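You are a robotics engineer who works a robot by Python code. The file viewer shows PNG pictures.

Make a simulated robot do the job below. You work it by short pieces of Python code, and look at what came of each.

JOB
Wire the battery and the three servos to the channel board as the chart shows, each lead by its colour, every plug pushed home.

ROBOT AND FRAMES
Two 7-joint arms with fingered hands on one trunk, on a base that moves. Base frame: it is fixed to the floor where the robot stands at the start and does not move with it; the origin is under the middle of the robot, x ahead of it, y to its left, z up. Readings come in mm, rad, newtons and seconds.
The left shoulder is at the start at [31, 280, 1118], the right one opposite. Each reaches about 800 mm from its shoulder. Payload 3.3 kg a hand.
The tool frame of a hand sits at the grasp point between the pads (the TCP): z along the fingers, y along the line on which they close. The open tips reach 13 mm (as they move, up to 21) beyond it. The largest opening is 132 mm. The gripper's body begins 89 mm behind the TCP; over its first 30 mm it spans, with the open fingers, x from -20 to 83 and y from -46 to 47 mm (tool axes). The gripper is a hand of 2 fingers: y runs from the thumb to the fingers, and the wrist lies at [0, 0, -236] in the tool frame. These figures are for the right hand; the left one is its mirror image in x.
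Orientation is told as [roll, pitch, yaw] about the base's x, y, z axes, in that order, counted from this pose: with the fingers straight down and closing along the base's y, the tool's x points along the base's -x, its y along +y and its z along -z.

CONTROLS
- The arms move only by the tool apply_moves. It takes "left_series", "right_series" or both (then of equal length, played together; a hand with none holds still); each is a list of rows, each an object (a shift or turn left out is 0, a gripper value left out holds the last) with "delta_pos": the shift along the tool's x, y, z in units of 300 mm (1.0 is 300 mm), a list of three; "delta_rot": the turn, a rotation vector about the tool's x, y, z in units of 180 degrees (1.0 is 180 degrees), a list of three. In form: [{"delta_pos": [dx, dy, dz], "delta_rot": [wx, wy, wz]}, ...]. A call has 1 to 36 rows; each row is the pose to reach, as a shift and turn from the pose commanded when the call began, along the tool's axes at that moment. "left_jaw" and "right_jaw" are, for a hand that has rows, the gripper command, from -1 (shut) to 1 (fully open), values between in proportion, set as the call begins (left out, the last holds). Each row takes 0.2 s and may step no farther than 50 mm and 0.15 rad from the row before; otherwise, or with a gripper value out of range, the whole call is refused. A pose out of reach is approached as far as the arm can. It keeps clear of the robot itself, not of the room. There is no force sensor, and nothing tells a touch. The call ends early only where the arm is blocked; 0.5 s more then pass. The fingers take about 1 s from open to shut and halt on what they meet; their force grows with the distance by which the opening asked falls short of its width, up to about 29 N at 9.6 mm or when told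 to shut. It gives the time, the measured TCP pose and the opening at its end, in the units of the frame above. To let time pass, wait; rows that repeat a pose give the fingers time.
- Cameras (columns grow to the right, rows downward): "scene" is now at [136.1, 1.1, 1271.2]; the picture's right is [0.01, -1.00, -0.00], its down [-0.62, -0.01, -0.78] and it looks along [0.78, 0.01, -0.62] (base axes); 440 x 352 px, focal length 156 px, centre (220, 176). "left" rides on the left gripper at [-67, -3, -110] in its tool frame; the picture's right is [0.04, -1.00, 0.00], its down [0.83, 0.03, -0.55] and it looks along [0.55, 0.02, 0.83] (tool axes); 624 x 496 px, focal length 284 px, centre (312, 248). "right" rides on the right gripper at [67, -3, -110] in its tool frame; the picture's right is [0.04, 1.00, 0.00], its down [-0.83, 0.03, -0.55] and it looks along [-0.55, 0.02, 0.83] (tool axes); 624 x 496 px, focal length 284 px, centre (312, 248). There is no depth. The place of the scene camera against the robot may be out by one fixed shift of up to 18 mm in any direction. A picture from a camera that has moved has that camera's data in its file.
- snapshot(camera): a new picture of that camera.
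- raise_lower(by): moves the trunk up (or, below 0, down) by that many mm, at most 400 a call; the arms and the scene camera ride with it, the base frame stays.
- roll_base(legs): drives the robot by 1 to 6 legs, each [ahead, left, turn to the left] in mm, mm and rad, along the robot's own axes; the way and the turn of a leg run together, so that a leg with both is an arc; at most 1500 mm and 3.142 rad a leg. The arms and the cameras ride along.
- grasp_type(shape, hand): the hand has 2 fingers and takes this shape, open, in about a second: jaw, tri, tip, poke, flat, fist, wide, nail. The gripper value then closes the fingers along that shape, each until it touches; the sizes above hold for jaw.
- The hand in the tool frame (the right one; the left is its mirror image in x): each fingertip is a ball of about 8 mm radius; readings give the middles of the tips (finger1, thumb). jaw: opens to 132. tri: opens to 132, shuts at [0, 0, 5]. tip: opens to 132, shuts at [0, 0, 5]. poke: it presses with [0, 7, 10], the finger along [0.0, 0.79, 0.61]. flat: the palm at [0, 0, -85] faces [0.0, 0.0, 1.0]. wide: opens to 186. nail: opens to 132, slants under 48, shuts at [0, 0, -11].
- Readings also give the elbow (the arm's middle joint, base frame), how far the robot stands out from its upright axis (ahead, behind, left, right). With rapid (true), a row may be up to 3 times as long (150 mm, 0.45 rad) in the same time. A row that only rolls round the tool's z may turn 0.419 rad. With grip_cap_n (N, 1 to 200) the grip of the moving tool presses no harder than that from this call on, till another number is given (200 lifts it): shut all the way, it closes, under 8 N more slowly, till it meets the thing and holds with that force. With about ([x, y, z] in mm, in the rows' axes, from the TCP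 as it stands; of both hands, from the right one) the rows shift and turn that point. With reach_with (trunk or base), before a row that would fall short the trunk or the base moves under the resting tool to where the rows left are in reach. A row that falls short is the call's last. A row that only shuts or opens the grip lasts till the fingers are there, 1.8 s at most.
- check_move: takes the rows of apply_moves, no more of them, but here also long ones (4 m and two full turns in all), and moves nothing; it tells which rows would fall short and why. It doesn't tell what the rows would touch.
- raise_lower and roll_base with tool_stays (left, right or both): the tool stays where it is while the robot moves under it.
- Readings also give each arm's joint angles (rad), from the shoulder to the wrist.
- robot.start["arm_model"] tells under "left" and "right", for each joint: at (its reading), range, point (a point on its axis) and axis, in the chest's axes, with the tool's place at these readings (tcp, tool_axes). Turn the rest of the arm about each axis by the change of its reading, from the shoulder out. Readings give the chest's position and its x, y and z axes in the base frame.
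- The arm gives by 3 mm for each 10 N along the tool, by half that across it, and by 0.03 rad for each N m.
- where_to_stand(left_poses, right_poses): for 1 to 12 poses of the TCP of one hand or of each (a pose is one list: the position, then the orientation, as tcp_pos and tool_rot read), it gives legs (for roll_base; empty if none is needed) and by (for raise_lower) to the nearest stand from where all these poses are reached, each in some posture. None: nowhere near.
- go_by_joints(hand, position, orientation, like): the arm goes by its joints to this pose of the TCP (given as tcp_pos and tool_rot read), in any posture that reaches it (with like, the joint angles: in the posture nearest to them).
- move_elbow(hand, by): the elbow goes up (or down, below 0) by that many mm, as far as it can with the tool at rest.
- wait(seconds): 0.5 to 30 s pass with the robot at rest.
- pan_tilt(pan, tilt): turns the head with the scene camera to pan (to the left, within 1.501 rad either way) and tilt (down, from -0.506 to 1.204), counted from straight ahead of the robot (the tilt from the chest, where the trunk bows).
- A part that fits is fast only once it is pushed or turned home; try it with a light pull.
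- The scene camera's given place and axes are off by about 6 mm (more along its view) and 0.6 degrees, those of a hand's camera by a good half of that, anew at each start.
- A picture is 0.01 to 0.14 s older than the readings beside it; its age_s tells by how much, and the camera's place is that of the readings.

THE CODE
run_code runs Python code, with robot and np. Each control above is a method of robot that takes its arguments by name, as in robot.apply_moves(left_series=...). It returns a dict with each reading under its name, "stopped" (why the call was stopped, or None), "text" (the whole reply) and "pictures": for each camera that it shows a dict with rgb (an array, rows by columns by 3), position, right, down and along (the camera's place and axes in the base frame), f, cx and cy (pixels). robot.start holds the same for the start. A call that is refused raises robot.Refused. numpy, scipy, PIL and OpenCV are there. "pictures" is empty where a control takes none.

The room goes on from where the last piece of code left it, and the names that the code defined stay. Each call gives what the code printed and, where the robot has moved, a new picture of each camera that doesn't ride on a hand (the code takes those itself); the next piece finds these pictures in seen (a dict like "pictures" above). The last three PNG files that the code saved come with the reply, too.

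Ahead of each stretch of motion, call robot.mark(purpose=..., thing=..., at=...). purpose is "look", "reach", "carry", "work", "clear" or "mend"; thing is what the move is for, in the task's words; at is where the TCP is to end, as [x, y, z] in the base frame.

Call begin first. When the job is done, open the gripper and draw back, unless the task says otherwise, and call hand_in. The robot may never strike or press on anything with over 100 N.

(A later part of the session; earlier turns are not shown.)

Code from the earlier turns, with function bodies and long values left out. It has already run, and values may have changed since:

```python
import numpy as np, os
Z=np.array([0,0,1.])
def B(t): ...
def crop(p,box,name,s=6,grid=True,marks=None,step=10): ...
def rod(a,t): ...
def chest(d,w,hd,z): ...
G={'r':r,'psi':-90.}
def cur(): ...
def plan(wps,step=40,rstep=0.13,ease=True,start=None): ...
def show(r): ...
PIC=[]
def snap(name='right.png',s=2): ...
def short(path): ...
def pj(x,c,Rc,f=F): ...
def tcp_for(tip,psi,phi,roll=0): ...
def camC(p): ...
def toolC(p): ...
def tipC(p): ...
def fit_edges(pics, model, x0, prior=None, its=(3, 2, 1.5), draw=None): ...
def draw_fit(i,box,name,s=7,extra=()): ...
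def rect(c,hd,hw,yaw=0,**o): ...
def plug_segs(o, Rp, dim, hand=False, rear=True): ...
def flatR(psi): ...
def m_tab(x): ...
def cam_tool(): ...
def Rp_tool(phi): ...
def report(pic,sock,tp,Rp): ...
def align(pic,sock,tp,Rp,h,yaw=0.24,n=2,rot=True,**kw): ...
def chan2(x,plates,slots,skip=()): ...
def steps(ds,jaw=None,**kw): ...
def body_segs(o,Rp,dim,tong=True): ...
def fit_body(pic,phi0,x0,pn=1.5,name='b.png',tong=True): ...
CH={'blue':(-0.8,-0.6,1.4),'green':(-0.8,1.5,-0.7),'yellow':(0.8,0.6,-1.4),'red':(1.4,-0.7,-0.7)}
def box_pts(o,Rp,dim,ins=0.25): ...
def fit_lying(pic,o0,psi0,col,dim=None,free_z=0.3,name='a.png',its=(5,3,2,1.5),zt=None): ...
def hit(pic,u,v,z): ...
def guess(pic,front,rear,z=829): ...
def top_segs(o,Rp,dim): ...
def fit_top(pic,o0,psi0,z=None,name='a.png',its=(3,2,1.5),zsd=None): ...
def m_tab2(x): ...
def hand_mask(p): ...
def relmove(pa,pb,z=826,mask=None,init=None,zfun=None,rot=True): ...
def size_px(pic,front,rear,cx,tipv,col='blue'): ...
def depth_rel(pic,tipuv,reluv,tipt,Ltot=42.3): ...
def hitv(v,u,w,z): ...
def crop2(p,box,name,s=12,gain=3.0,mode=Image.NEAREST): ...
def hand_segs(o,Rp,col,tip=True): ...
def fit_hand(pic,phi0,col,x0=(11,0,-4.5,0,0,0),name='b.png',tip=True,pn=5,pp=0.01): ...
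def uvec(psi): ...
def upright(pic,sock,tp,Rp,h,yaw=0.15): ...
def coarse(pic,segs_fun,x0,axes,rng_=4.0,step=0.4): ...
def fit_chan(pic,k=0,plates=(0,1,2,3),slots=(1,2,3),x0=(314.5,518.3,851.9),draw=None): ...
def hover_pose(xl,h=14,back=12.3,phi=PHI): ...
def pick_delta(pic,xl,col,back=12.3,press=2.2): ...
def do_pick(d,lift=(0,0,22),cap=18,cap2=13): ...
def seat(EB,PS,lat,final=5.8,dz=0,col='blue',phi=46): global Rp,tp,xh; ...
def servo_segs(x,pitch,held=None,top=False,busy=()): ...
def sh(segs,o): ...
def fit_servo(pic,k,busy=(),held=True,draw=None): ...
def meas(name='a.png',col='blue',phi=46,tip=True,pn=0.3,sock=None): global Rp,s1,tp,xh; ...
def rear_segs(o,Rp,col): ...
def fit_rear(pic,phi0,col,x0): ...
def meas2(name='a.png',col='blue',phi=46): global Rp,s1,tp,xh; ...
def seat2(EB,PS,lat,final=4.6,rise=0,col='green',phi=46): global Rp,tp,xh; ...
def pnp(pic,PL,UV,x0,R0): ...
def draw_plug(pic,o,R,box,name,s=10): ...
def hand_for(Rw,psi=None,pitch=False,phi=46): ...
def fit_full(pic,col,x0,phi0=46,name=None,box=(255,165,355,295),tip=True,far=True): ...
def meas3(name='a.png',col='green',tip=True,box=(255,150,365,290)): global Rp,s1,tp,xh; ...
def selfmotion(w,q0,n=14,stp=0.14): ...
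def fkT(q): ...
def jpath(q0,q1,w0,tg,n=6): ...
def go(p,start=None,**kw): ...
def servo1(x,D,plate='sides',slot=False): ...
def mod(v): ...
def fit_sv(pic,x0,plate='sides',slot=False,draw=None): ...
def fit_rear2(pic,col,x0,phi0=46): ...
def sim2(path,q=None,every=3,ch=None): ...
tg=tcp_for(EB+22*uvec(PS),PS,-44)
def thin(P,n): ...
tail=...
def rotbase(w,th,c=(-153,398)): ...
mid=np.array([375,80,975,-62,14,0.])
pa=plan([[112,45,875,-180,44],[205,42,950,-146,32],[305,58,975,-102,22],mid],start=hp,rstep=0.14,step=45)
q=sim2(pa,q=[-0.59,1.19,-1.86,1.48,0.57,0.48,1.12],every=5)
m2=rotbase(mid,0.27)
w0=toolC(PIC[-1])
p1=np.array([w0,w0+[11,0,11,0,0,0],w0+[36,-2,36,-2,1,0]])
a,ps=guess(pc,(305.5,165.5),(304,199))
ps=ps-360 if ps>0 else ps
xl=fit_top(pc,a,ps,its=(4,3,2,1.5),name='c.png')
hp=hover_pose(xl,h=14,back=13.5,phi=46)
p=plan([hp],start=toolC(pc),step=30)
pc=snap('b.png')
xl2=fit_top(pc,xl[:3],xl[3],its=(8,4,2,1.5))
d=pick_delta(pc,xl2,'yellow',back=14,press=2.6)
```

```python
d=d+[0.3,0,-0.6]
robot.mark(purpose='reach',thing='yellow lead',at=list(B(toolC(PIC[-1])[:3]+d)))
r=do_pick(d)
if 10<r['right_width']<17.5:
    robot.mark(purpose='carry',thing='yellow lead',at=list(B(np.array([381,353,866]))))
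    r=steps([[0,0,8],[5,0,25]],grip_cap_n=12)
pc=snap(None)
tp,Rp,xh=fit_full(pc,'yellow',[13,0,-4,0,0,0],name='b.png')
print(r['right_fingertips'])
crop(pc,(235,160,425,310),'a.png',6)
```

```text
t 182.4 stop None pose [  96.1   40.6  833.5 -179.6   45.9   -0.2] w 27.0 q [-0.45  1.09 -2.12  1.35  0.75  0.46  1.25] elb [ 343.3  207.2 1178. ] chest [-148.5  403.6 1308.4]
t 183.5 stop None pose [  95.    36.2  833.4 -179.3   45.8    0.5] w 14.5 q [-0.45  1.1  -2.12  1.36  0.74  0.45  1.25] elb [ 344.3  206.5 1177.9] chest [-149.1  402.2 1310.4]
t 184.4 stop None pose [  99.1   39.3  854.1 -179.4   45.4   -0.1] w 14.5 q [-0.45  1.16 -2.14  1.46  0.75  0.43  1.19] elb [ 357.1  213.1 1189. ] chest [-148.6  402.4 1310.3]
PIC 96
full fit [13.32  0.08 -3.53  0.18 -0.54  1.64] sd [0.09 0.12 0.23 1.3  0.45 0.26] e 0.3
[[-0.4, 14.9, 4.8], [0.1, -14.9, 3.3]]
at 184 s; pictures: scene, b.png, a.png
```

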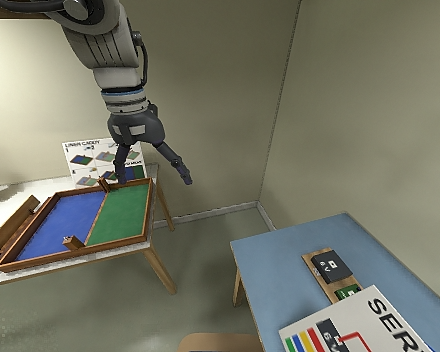

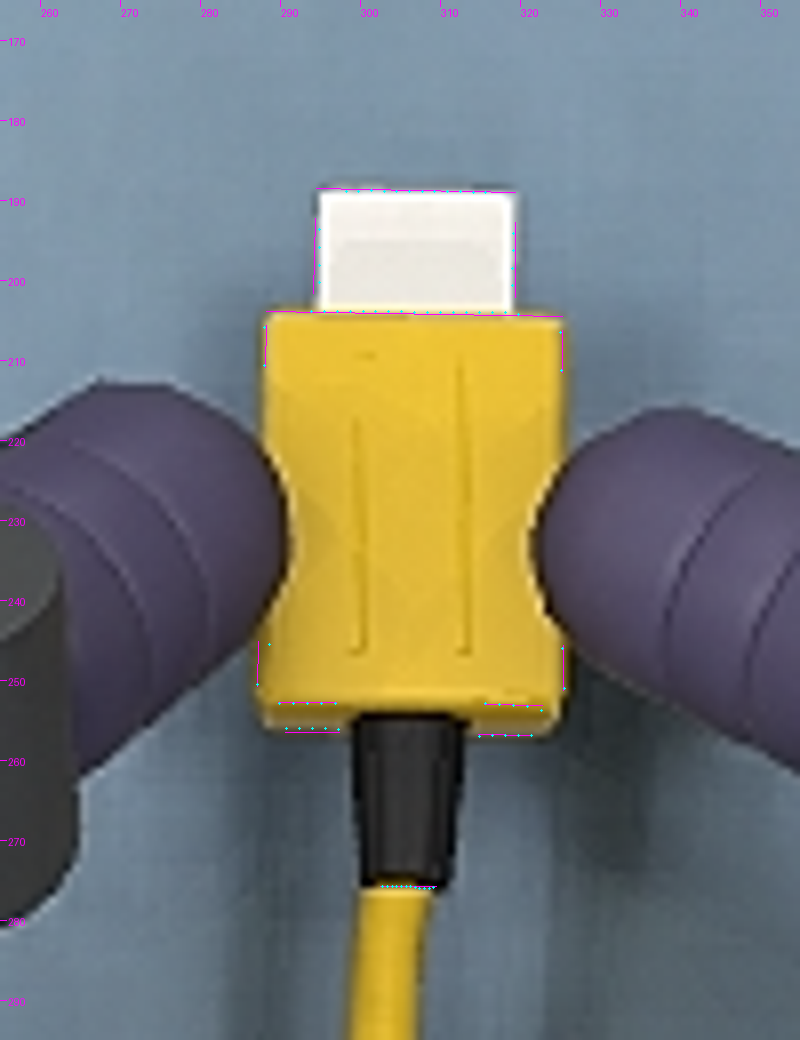

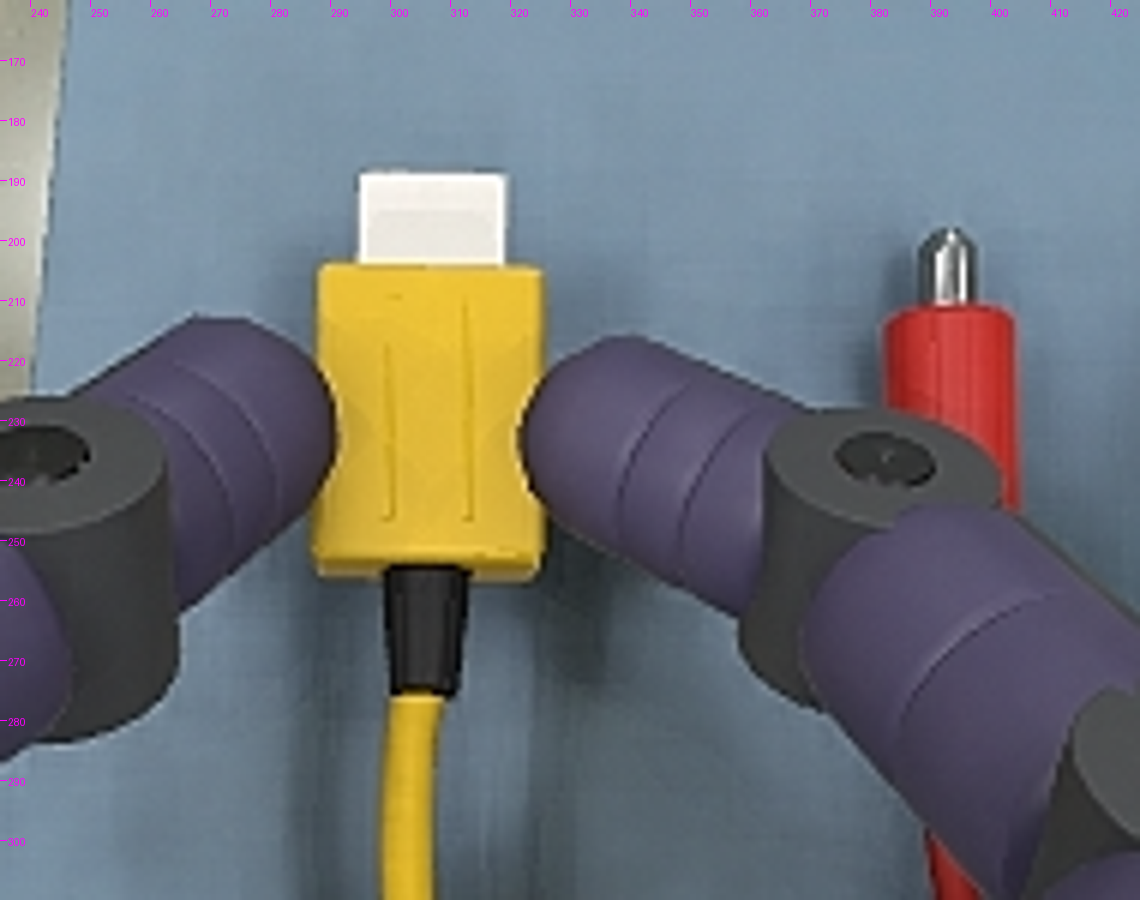

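```python
w0=toolC(PIC[-1])
mid=np.array([385,88,975,-62,14,0.])
pa=plan([[125,42,895,-177,42],[205,48,960,-146,32],[310,62,980,-102,22],mid],start=w0,rstep=0.135,step=42);print(len(pa));sim2(pa,every=0)
robot.mark(purpose='carry',thing='yellow lead',at=list(B(np.array([381,353,866]))))
r=go(pa)
pc=snap('b.png')
```

```text
18
worst margin 0.31 clear (29, 'chart', 4)
t 188.5 stop None pose [387.6  88.4 973.  -62.2  14.   -0.2] w 13.8 q [-0.37  1.99 -2.1   2.06  0.7  -0.13 -0.98] elb [ 396.5  298.6 1404.4] chest [-148.2  403.2 1309.8]
PIC 97
at 189 s; pictures: scene, b.png
```

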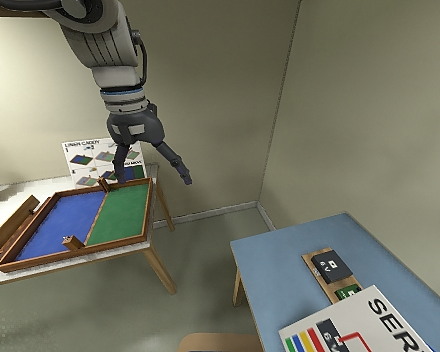

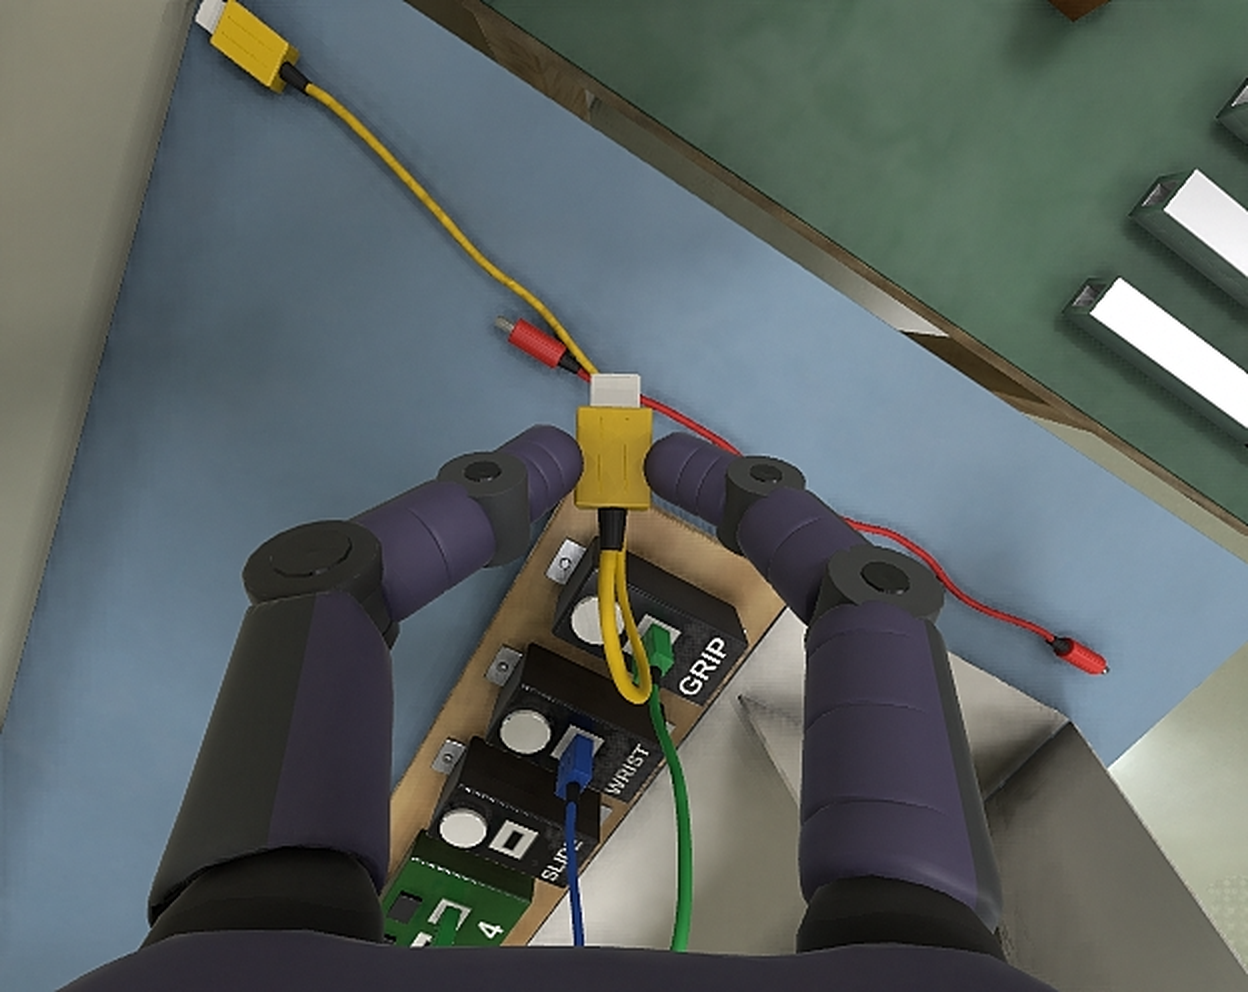

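```python
r=robot.roll_base(legs=[[0,0,0.27]]);G['r']=r;G['psi']=-47;print(r['stopped'],r['robot x, y, heading']);show(r)
pc=snap('b.png');w0=toolC(pc)
EB=np.array([357.8,342.0,863]);PS=27
tg=tcp_for(EB+23*uvec(PS),PS,-44)
pb=plan([[425,310,935,8,-10],[400,354,895,26,-32],tg],start=w0,rstep=0.135,step=42);print(len(pb),short(pb));sim2(pb)
print(hit(pc,100,100,820))
```

```text
None [241.9, 221.2, 1.772]
t 190.2 stop None pose [452.2 243.3 971.6 -46.8  14.   -0.3] w 13.8 q [-0.37  1.98 -2.1   2.06  0.7  -0.13 -0.97] elb [ 406.2  450.9 1404.2] chest [-149.1  403.9 1309.8]
PIC 98
14 every row is in reach
0 [449. 249. 970. -39.  13.  -0.] [-0.4   1.96 -2.09  2.07  0.77 -0.15 -1.12] err 0.0 mg 0.44 wall (92, 16)
3 [442. 271. 960. -18.   6.  -0.] [-0.41  1.92 -2.11  2.    0.9  -0.04 -1.46] err 0.0 mg 0.45 wall (77, 16)
6 [430. 299. 942.   2.  -5.  -0.] [-0.37  1.93 -1.99  1.89  0.75  0.2  -1.69] err 0.0 mg 0.58 wall (64, 16)
9 [415. 336. 918.  19. -20.   0.] [-0.33  1.94 -1.65  1.75  0.31  0.51 -1.89] err 0.0 mg 0.63 wall (60, 11)
12 [388. 354. 876.  27. -40.   0.] [-0.4   1.63 -1.06  1.34 -0.58  0.88 -2.31] err 0.0 mg 0.7 wall (26, 11)
13 [382. 354. 867.  27. -44.   0.] [-0.18  1.47 -1.07  1.11 -1.03  0.88 -2.63] err 0.0 mg 0.38 wall (22, 11)
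worst margin 0.38 clear (22, 'wall', 13)
[628.8  315.99 820.  ]
at 190 s; pictures: scene, b.png
```

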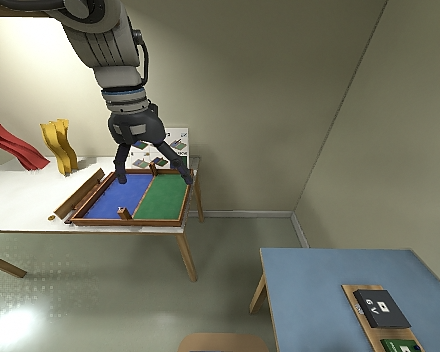

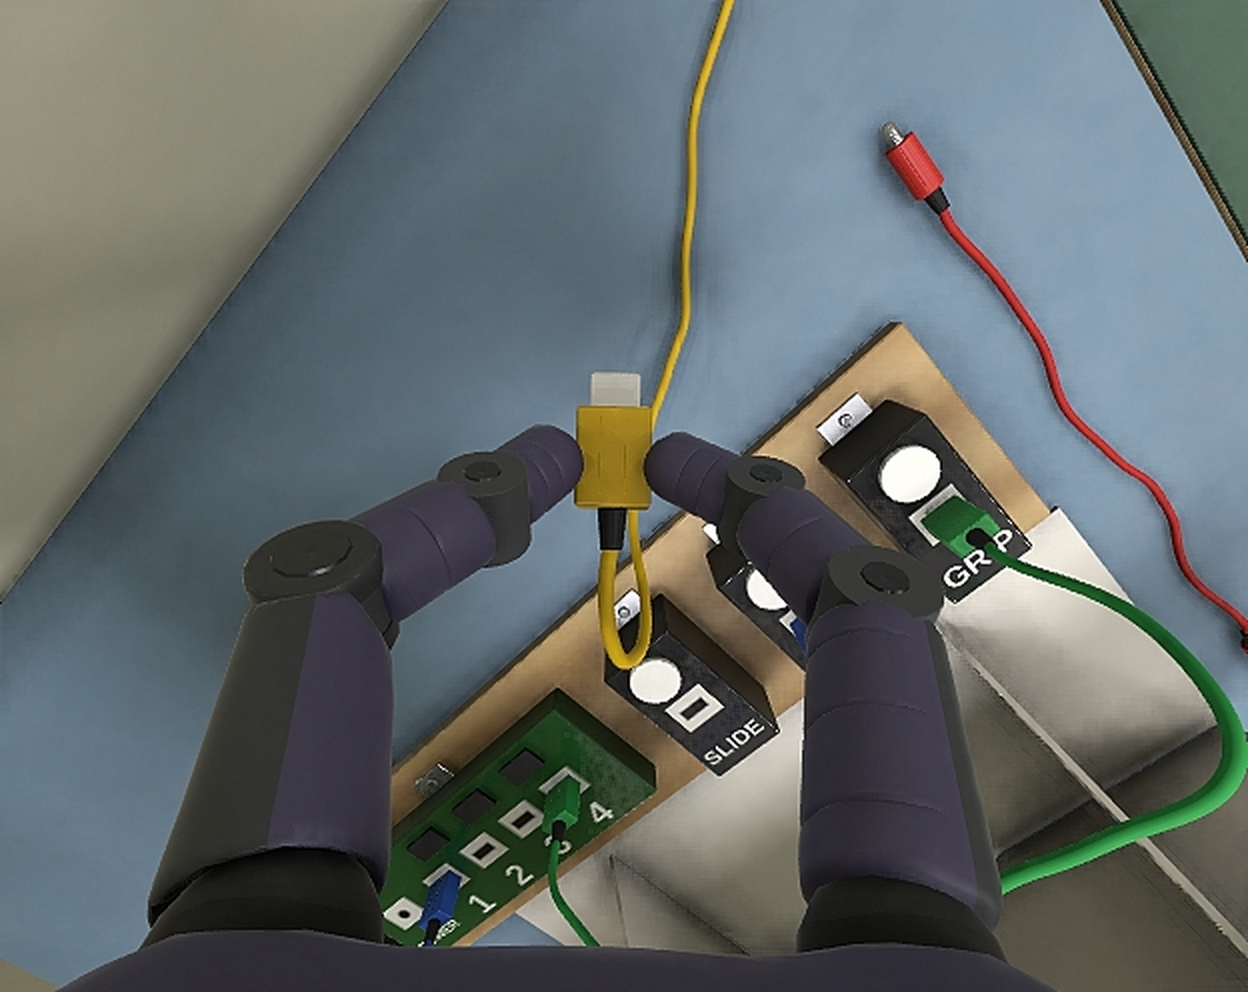

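```python
pc=PIC[-1]
sl=hit(pc,347.3,353.3,868.2);print(sl,hit(pc,262.5,409.5,852),hit(pc,449,161.5,831))
off=np.r_[(sl-[316.3,322,0])[:2],0];print(off);assert np.linalg.norm(off)<8
EB=np.array([357.8,342.0,863])+off*0.8
tg=tcp_for(EB+23*uvec(PS),PS,-44)
pb=plan([[425,310,935,8,-10],[400,354,895,26,-32],tg],start=toolC(pc),rstep=0.135,step=42)
r=go(pb)
pc=snap('b.png')
tp,Rp,xh=fit_full(pc,'yellow',xh)
cam=camC(pc)
crop(pc,(235,130,385,310),'a.png',6,marks=[pj(np.array([EB[0],EB[1],z]),*cam) for z in (831,840,850,860,867)])
print(tipC(pc)-EB,(tipC(pc)-EB)@uvec(PS),(tipC(pc)-EB)@uvec(PS+90))
```

```text
[317.   319.56 868.2 ] [315.23 446.35 852.  ] [381.49 134.4  831.  ]
[ 0.7  -2.44  0.  ]
t 194.8 stop None pose [383.9 354.2 865.9  26.9 -44.1  -0.1] w 14.5 q [-0.1   1.49 -1.2   1.13 -0.96  0.9  -2.58] elb [ 414.1  428.6 1261. ] chest [-148.1  405.7 1309.1]
PIC 99
full fit [14.48 -0.74 -2.58 -6.15 -8.43  0.14] sd [0.07 0.12 0.25 2.22 0.64 0.32] e 0.55
[21.4  12.39 -1.2 ] 24.693281514198162 1.3218656255905463
at 195 s; pictures: scene, b.png, a.png
```

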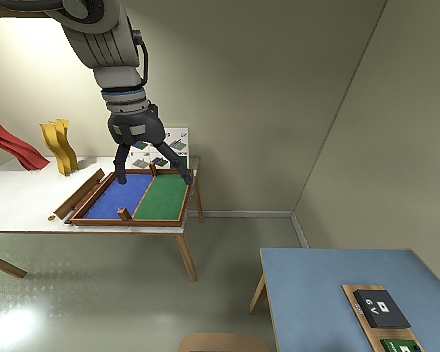

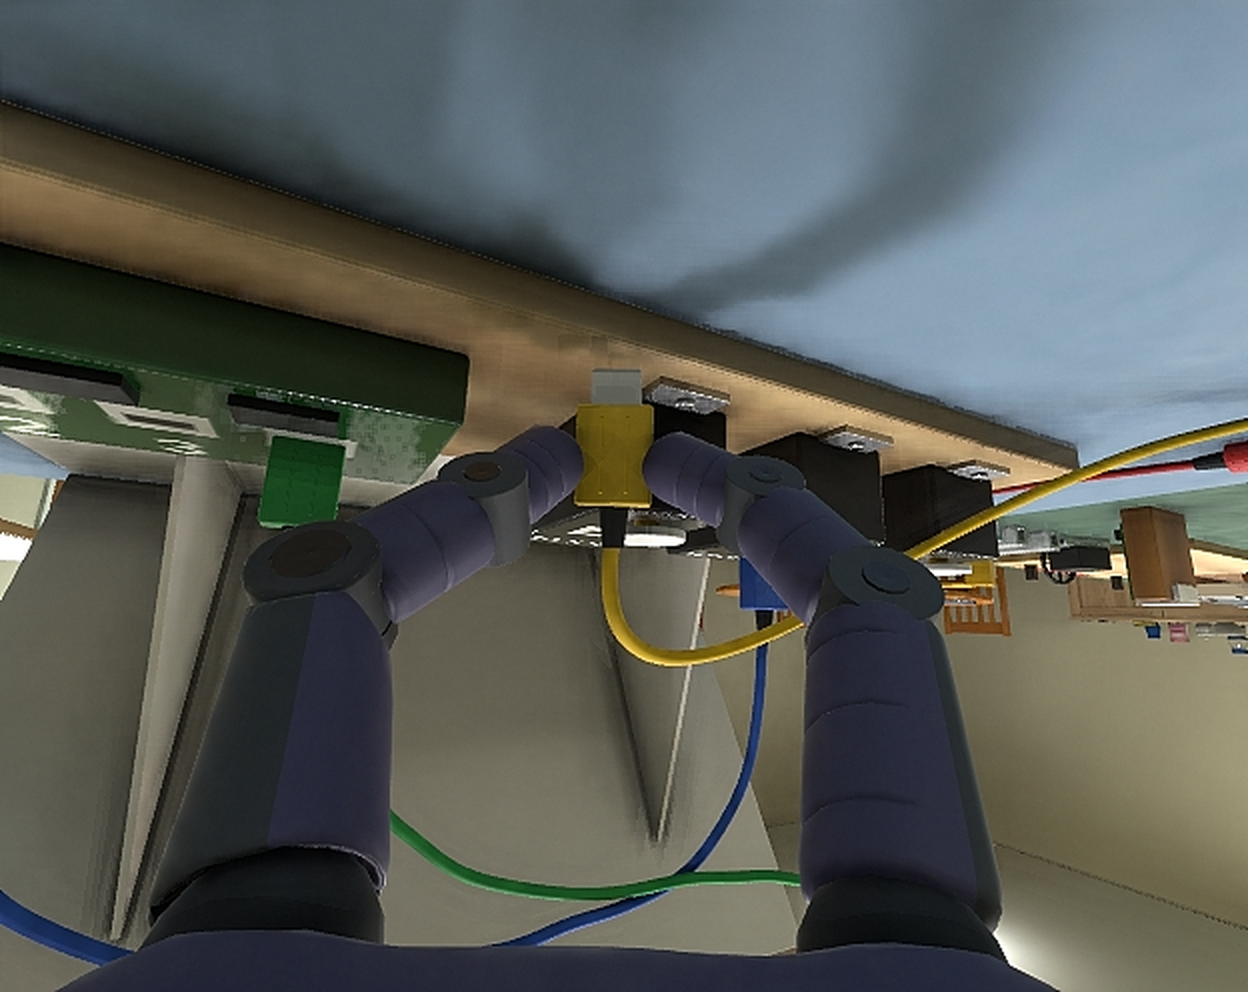

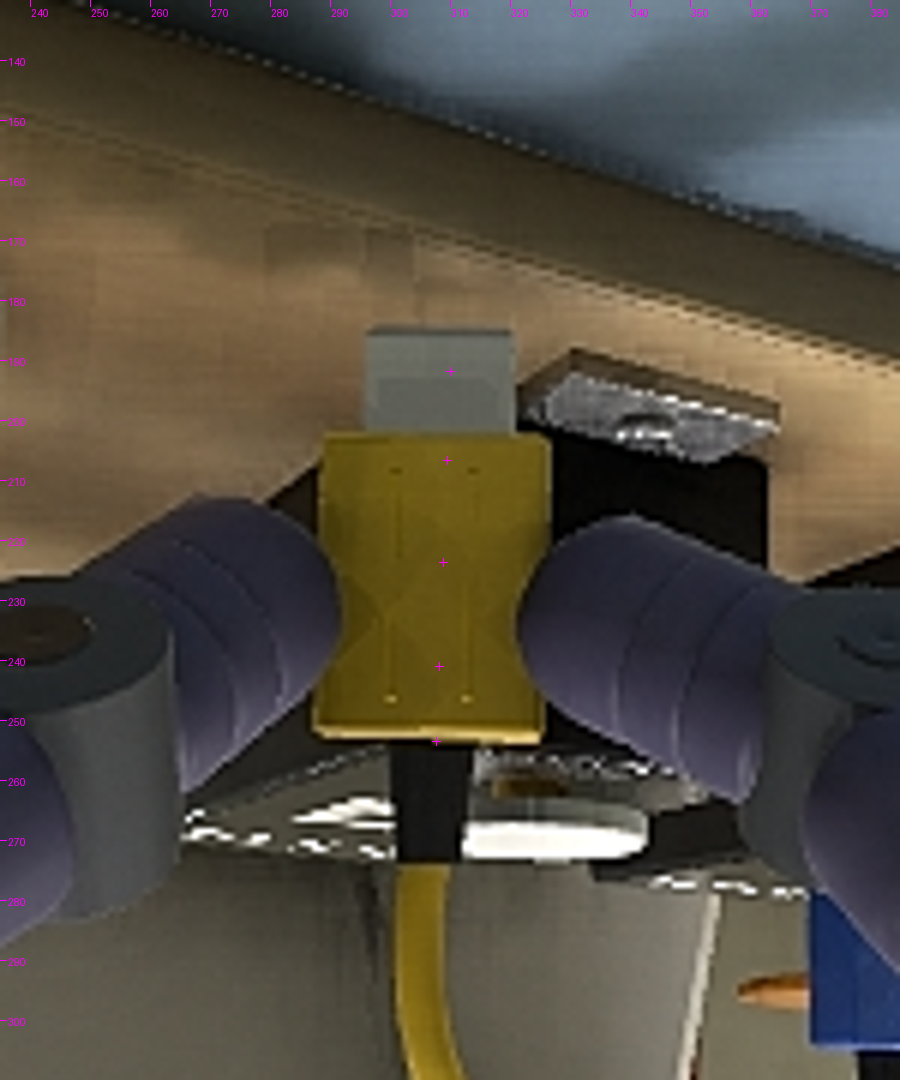

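```python
def corner_segs(x):
    c=np.array(x[:3]);Rz=rod([0,0,1],0.007);f=lambda a,b,z:c+Rz@np.array([a,b,z]);S=[];o=dict(rad=2.5)
    S.append((f(40.8,-20.2,-33),f(40.8,-20.2,-24),o));S.append((f(41.2,-12,-35.7),f(41.2,-19,-35.7),dict(rad=2.5,n=4)))
    S.append((f(22,20.3,-35.7),f(12,20.3,-35.7),dict(rad=2.5,n=5)))
    S.append((f(40.8,-91.65,-33),f(40.8,-91.65,-18),o));S.append((f(38,-51.15,-35.7),f(15,-51.15,-35.7),o))
    S.append((f(40.8,-163.1,-33),f(40.8,-163.1,-8),o));S.append((f(38,-122.6,-35.7),f(10,-122.6,-35.7),o))
    return S
def fit_corner(pc,x0=(316.5,321,868.3)):
    x0=np.array(x0,float);x1=x0+coarse(pc,corner_segs,x0,(uvec(PS+90),[0,0,1]),rng_=5)
    x,sd,e=fit_edges([(pc,camC(pc))],lambda x:[corner_segs(x)],x1,prior=lambda x:(x-x0)/3,its=(3,2,1.5));print(x,sd,e)
    draw_fit(0,(260,170,510,290),'a.png',5);return x
pc=PIC[-1]
for i in (43,68):
    xs=fit_corner(PIC[i]);print(i,'corner',xs+[40.8,20.2,0])
xs=fit_corner(pc);E2=np.r_[(xs+[40.8,20.2,0])[:2],863];print(E2,(E2-tipC(pc))@uvec(PS),(E2-tipC(pc))@uvec(PS+90))
```

```text
[314.94 321.66 866.68] [0.17 0.26 0.13] 0.37644969410041573
43 corner [355.74 341.86 866.68]
[315.79 320.65 868.15] [0.18 0.26 0.14] 0.47866134528561427
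68 corner [356.59 340.85 868.15]
[317.16 321.73 867.46] [0.18 0.21 0.12] 0.45751965583989995
[357.96 341.93 863.  ] -24.190921341382058 0.5320550774063064
at 195 s; pictures: a.png
```

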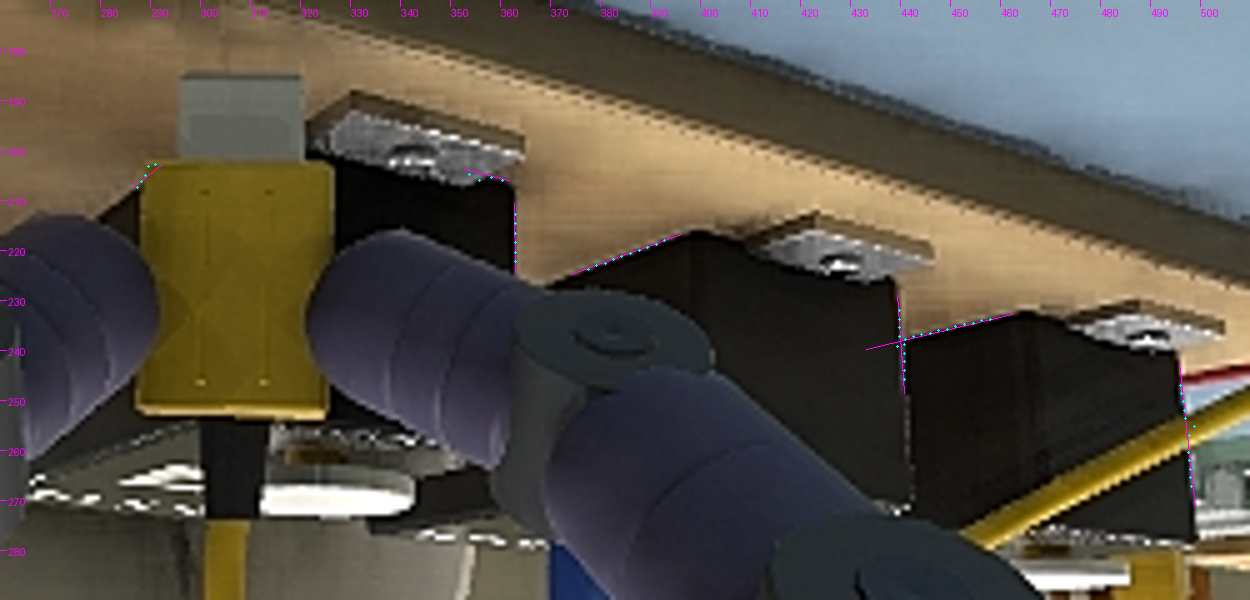

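```python
def seat3(EB,PS,lat,final=6.2,dz=0,col='yellow'):
    global tp,Rp,xh
    u=uvec(PS);lf=uvec(PS+90);dist=(tipC(PIC[-1])-EB)@u;tr=dist-final;off=lat*lf+Z*dz;print('travel',tr)
    robot.mark(purpose='work',thing=col+' lead',at=list(B(toolC(PIC[-1])[:3]-tr*u)))
    r=steps([off-(tr-10)*u,off-(tr-5.5)*u,off-(tr-2.7)*u,off-tr*u],jaw=0,grip_cap_n=5)
    pc=snap(None);print((tipC(pc)-EB)@u,r['right_fingertips'])
    tp,Rp,xh=fit_hand(pc,46,col,x0=np.r_[xh[0]-0.3,xh[1],-0.5,0,0,xh[5]],name=None)
    tp,Rp,xh=fit_full(pc,col,xh,name='b.png');crop(pc,(235,160,385,310),'a.png',7)
seat3(E2,PS,1.0,final=6.1,dz=-1.2)
```

```text
travel 18.090921341382057
t 195.9 stop None pose [367.8 345.7 866.8  26.9 -44.1  -0.2] w 15.0 q [-0.21  1.56 -1.2   1.3  -0.72  0.87 -2.4 ] elb [ 419.1  428.2 1279. ] chest [-148.   405.6 1309.1]
PIC 100
4.945659388832553 [[-0.4, 14.9, 4.8], [-0.2, -14.1, 3.6]]
hand fit [13.74  0.79  0.54  0.   -0.    3.2 ] sd [0.08 0.05 0.23] e 0.32
full fit [13.84  0.8   0.3   0.03  0.31  3.19] sd [0.09 0.08 0.22 1.18 0.45 0.23] e 0.33
at 196 s; pictures: scene, b.png, a.png
```

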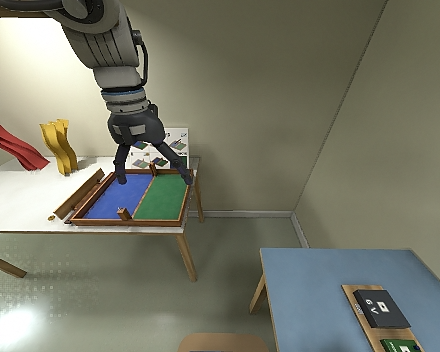

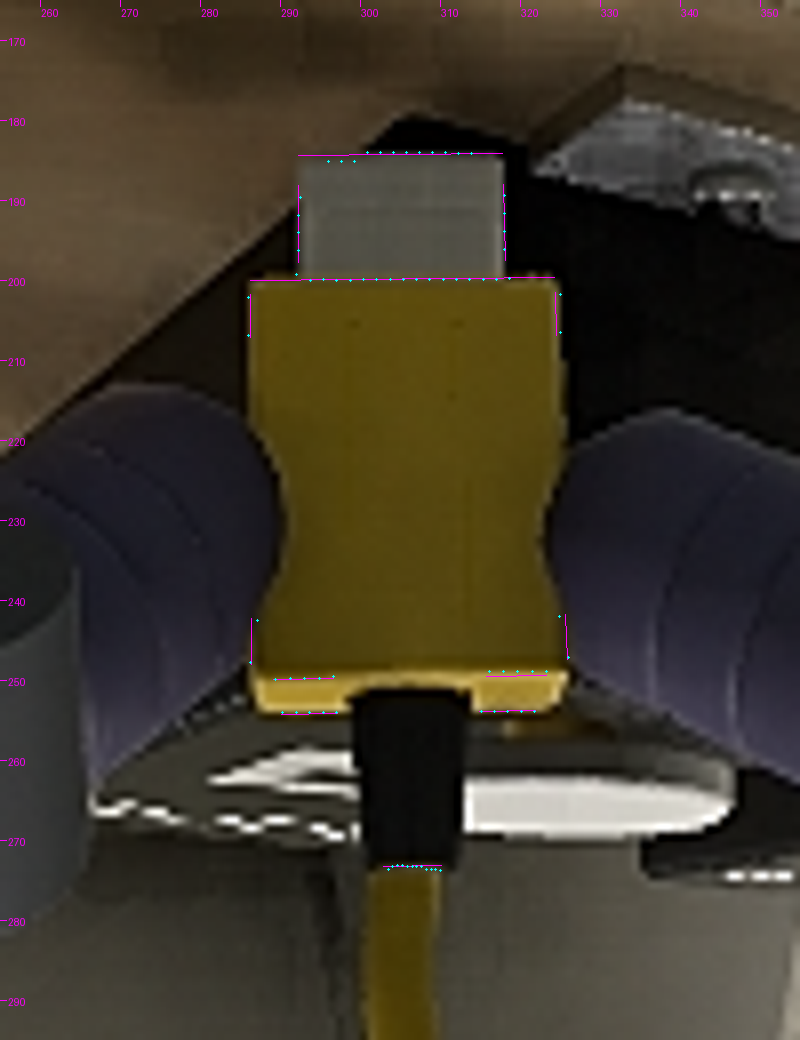

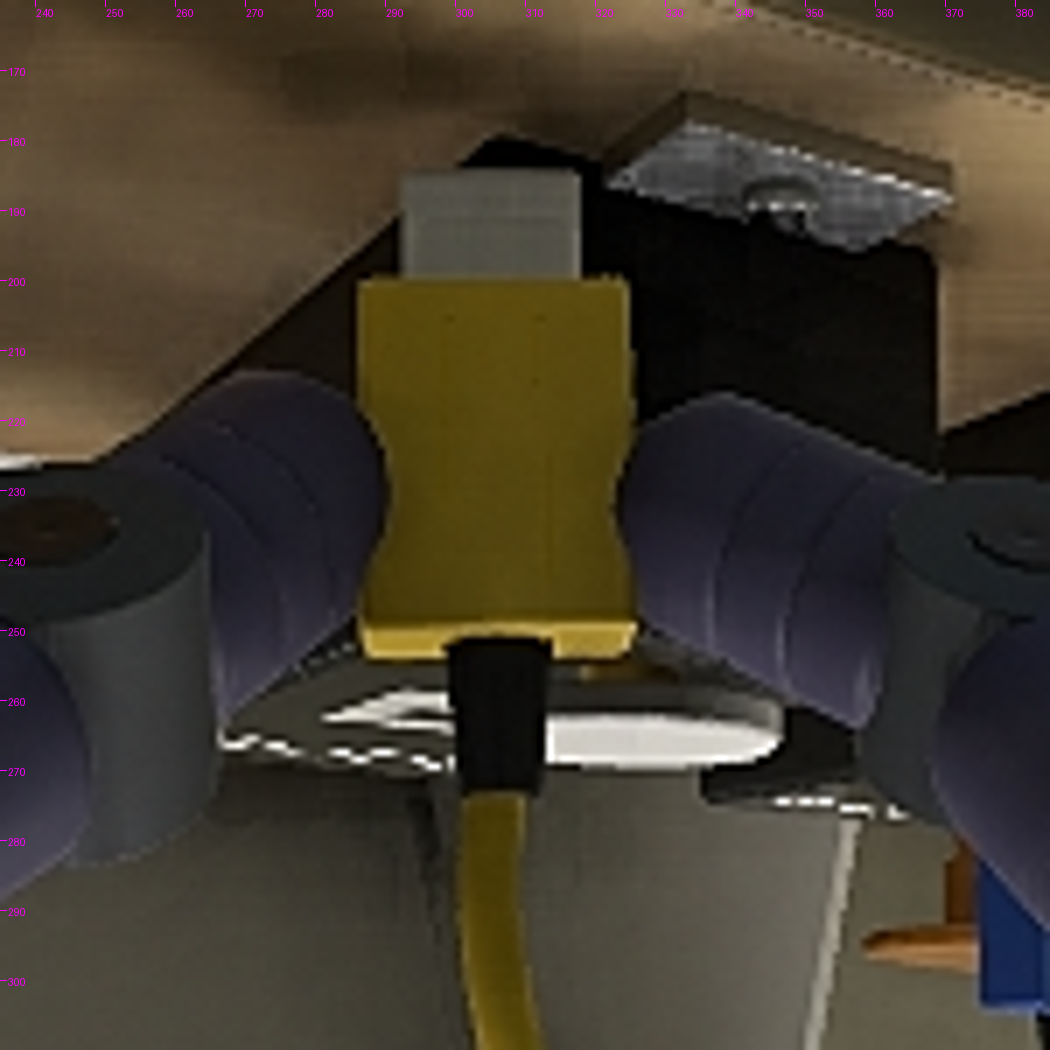

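```python
pc=PIC[-1];w0=toolC(pc);u=uvec(PS)
SS=np.array([316.8,321.7,868.0])
tg=upright(pc,SS,tp,Rp,8,yaw=0.3);print(tg)
p=np.vstack([w0,w0+np.r_[1.0*u,0,0,0],plan([w0+np.r_[9*u+[0,0,12],0,0,0],[370,344,903,17,-44,-1.5],[345,330,914,6,-44,-2.6],tg],start=w0,step=28)])
print(len(p),short(p));sim2(p,every=0)
robot.mark(purpose='carry',thing='yellow lead',at=list(B(tg[:3])))
r=go(p,jaw=0,grip_cap_n=16)
G['sock']=lambda p:fit_sv(p,SS,draw=(200,20,420,240))
e=meas3(col='yellow')
```

```text
[320.16 321.91 902.56   0.32 -43.69  -3.19]
8 every row is in reach
worst margin 0.6 clear (16, 'board', 0)
t 198.6 stop None pose [322.1 321.1 905.3   0.4 -43.9  -3.4] w 12.1 q [ 0.01  1.71 -1.98  1.57  0.33  0.9  -1.59] elb [ 421.6  411.8 1322.6] chest [-149.3  403.9 1309.2]
PIC 101
full fit [14.13  0.53  0.9  -2.54 -1.06  1.85] sd [0.08 0.09 0.21 1.31 0.46 0.3 ] e 0.37
servo [315.62 322.41 868.14   6.06] [0.07 0.05 0.05 1.43] 0.21
tip-sock [ 3.12 -1.79 10.2 ] axis [ 0.02 -0.02 -1.  ] yaw 2.9
ball-sock [ 2.02 -1.31 33.13]
at 199 s; pictures: scene, b.png, c.png, a.png
```

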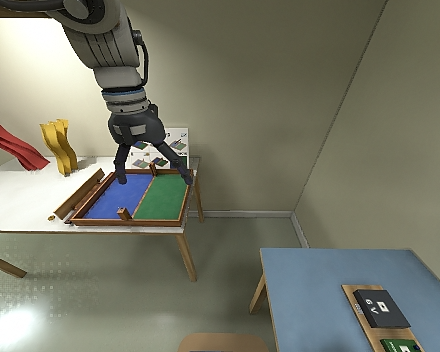

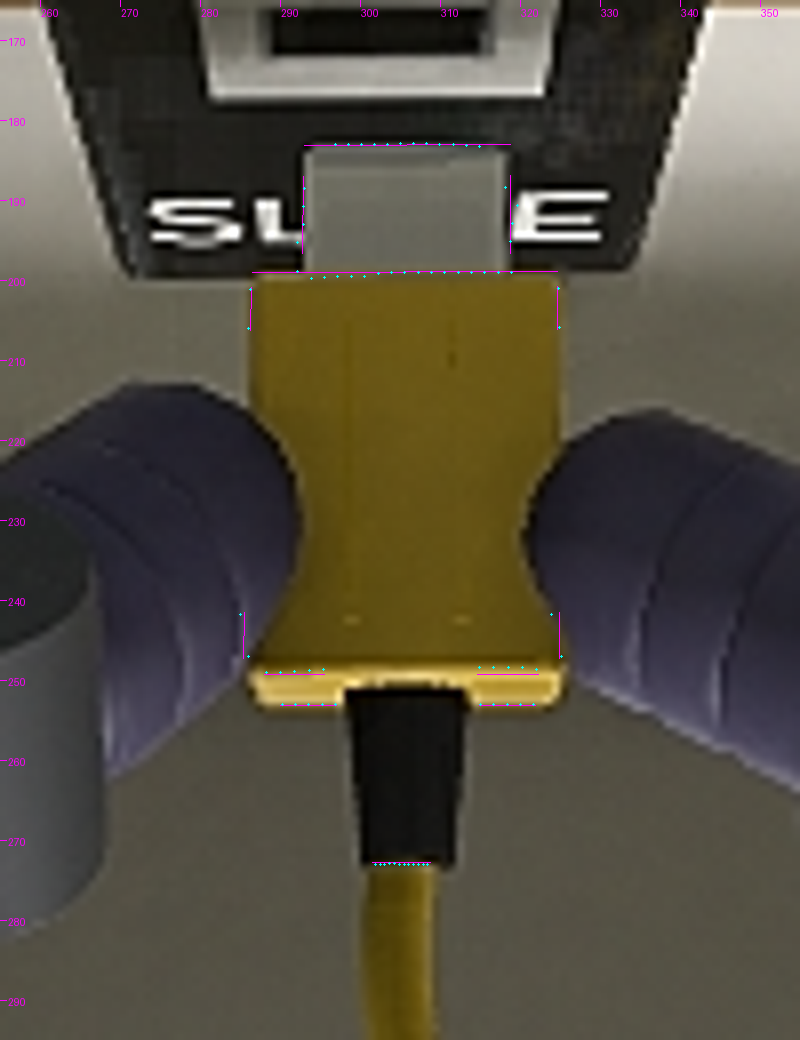

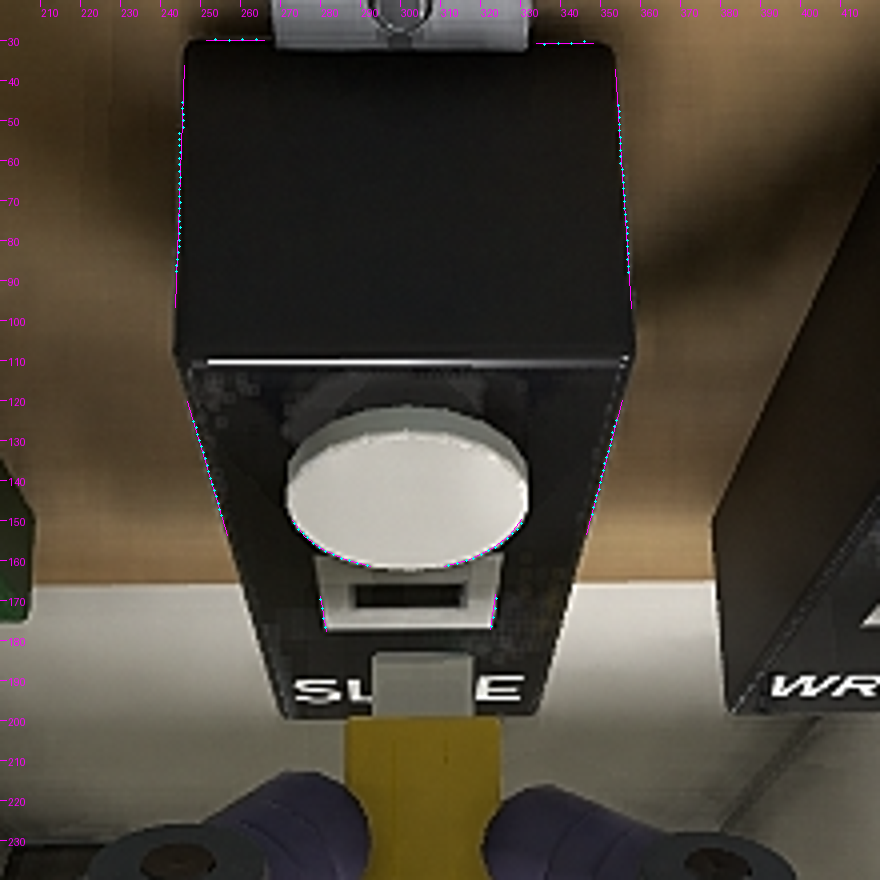

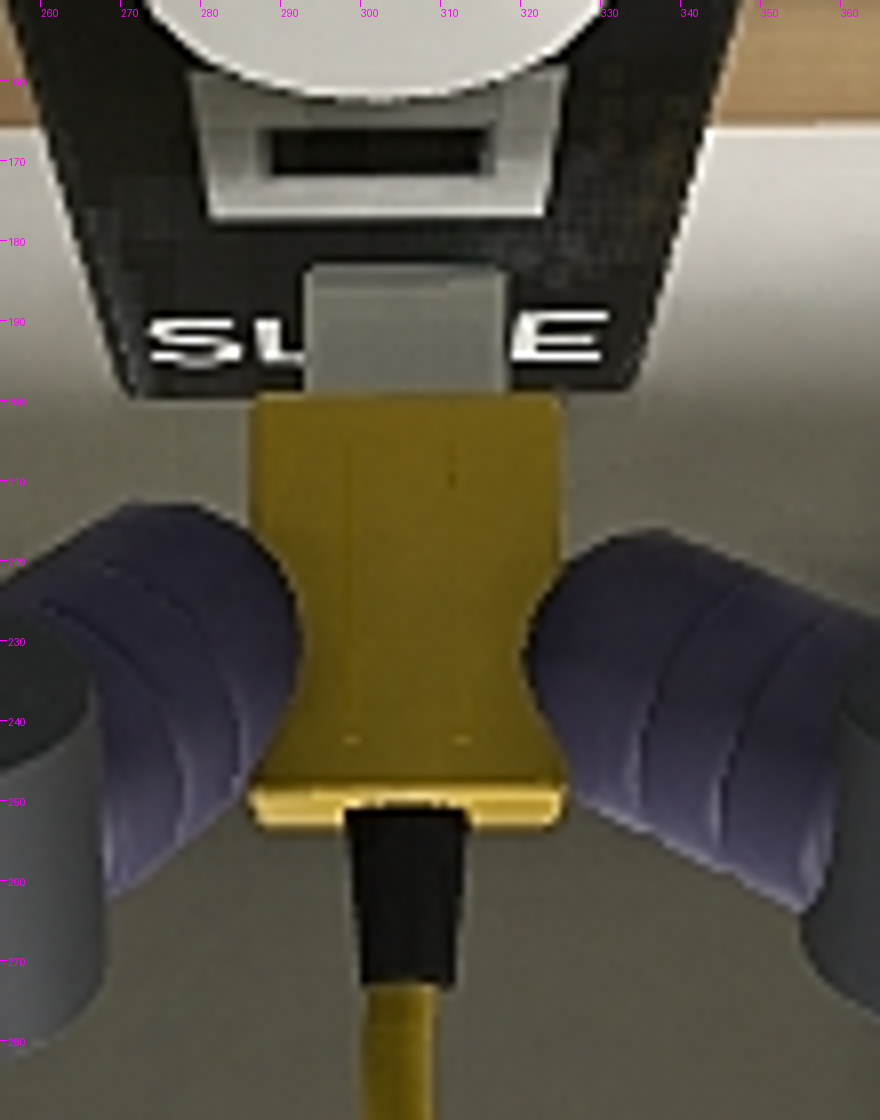

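```python
robot.mark(purpose='work',thing='yellow lead',at=list(B(toolC(PIC[-1])[:3]+[-2.7,1.7,-8.6])))
w0=toolC(PIC[-1]);dl=np.array([-2.7,1.55,-8.5,-0.5,0,0.6])
r=go(np.array([w0+dl*[1,1,0.55,1,1,1],w0+dl]))
xh=np.array([14,0.6,0.5,-0.5,-0.3,2.4])
e=meas3(col='yellow')
```

```text
t 199.3 stop None pose [319.6 320.8 895.5  -0.1 -44.1  -2.4] w 12.1 q [ 0.02  1.67 -2.03  1.54  0.41  0.89 -1.55] elb [ 422.4  413.  1313. ] chest [-149.2  403.8 1309.2]
PIC 102
full fit [14.1   0.66  0.98 -1.34 -1.16  2.14] sd [0.08 0.11 0.21 1.28 0.45 0.31] e 0.32
servo [315.24 322.32 868.67   6.86] [0.06 0.05 0.05 1.38] 0.22
tip-sock [ 0.73 -0.52  0.59] axis [ 0.02 -0.   -1.  ] yaw 1.25
ball-sock [-0.42 -0.57 23.5 ]
at 199 s; pictures: scene, b.png, c.png, a.png
```

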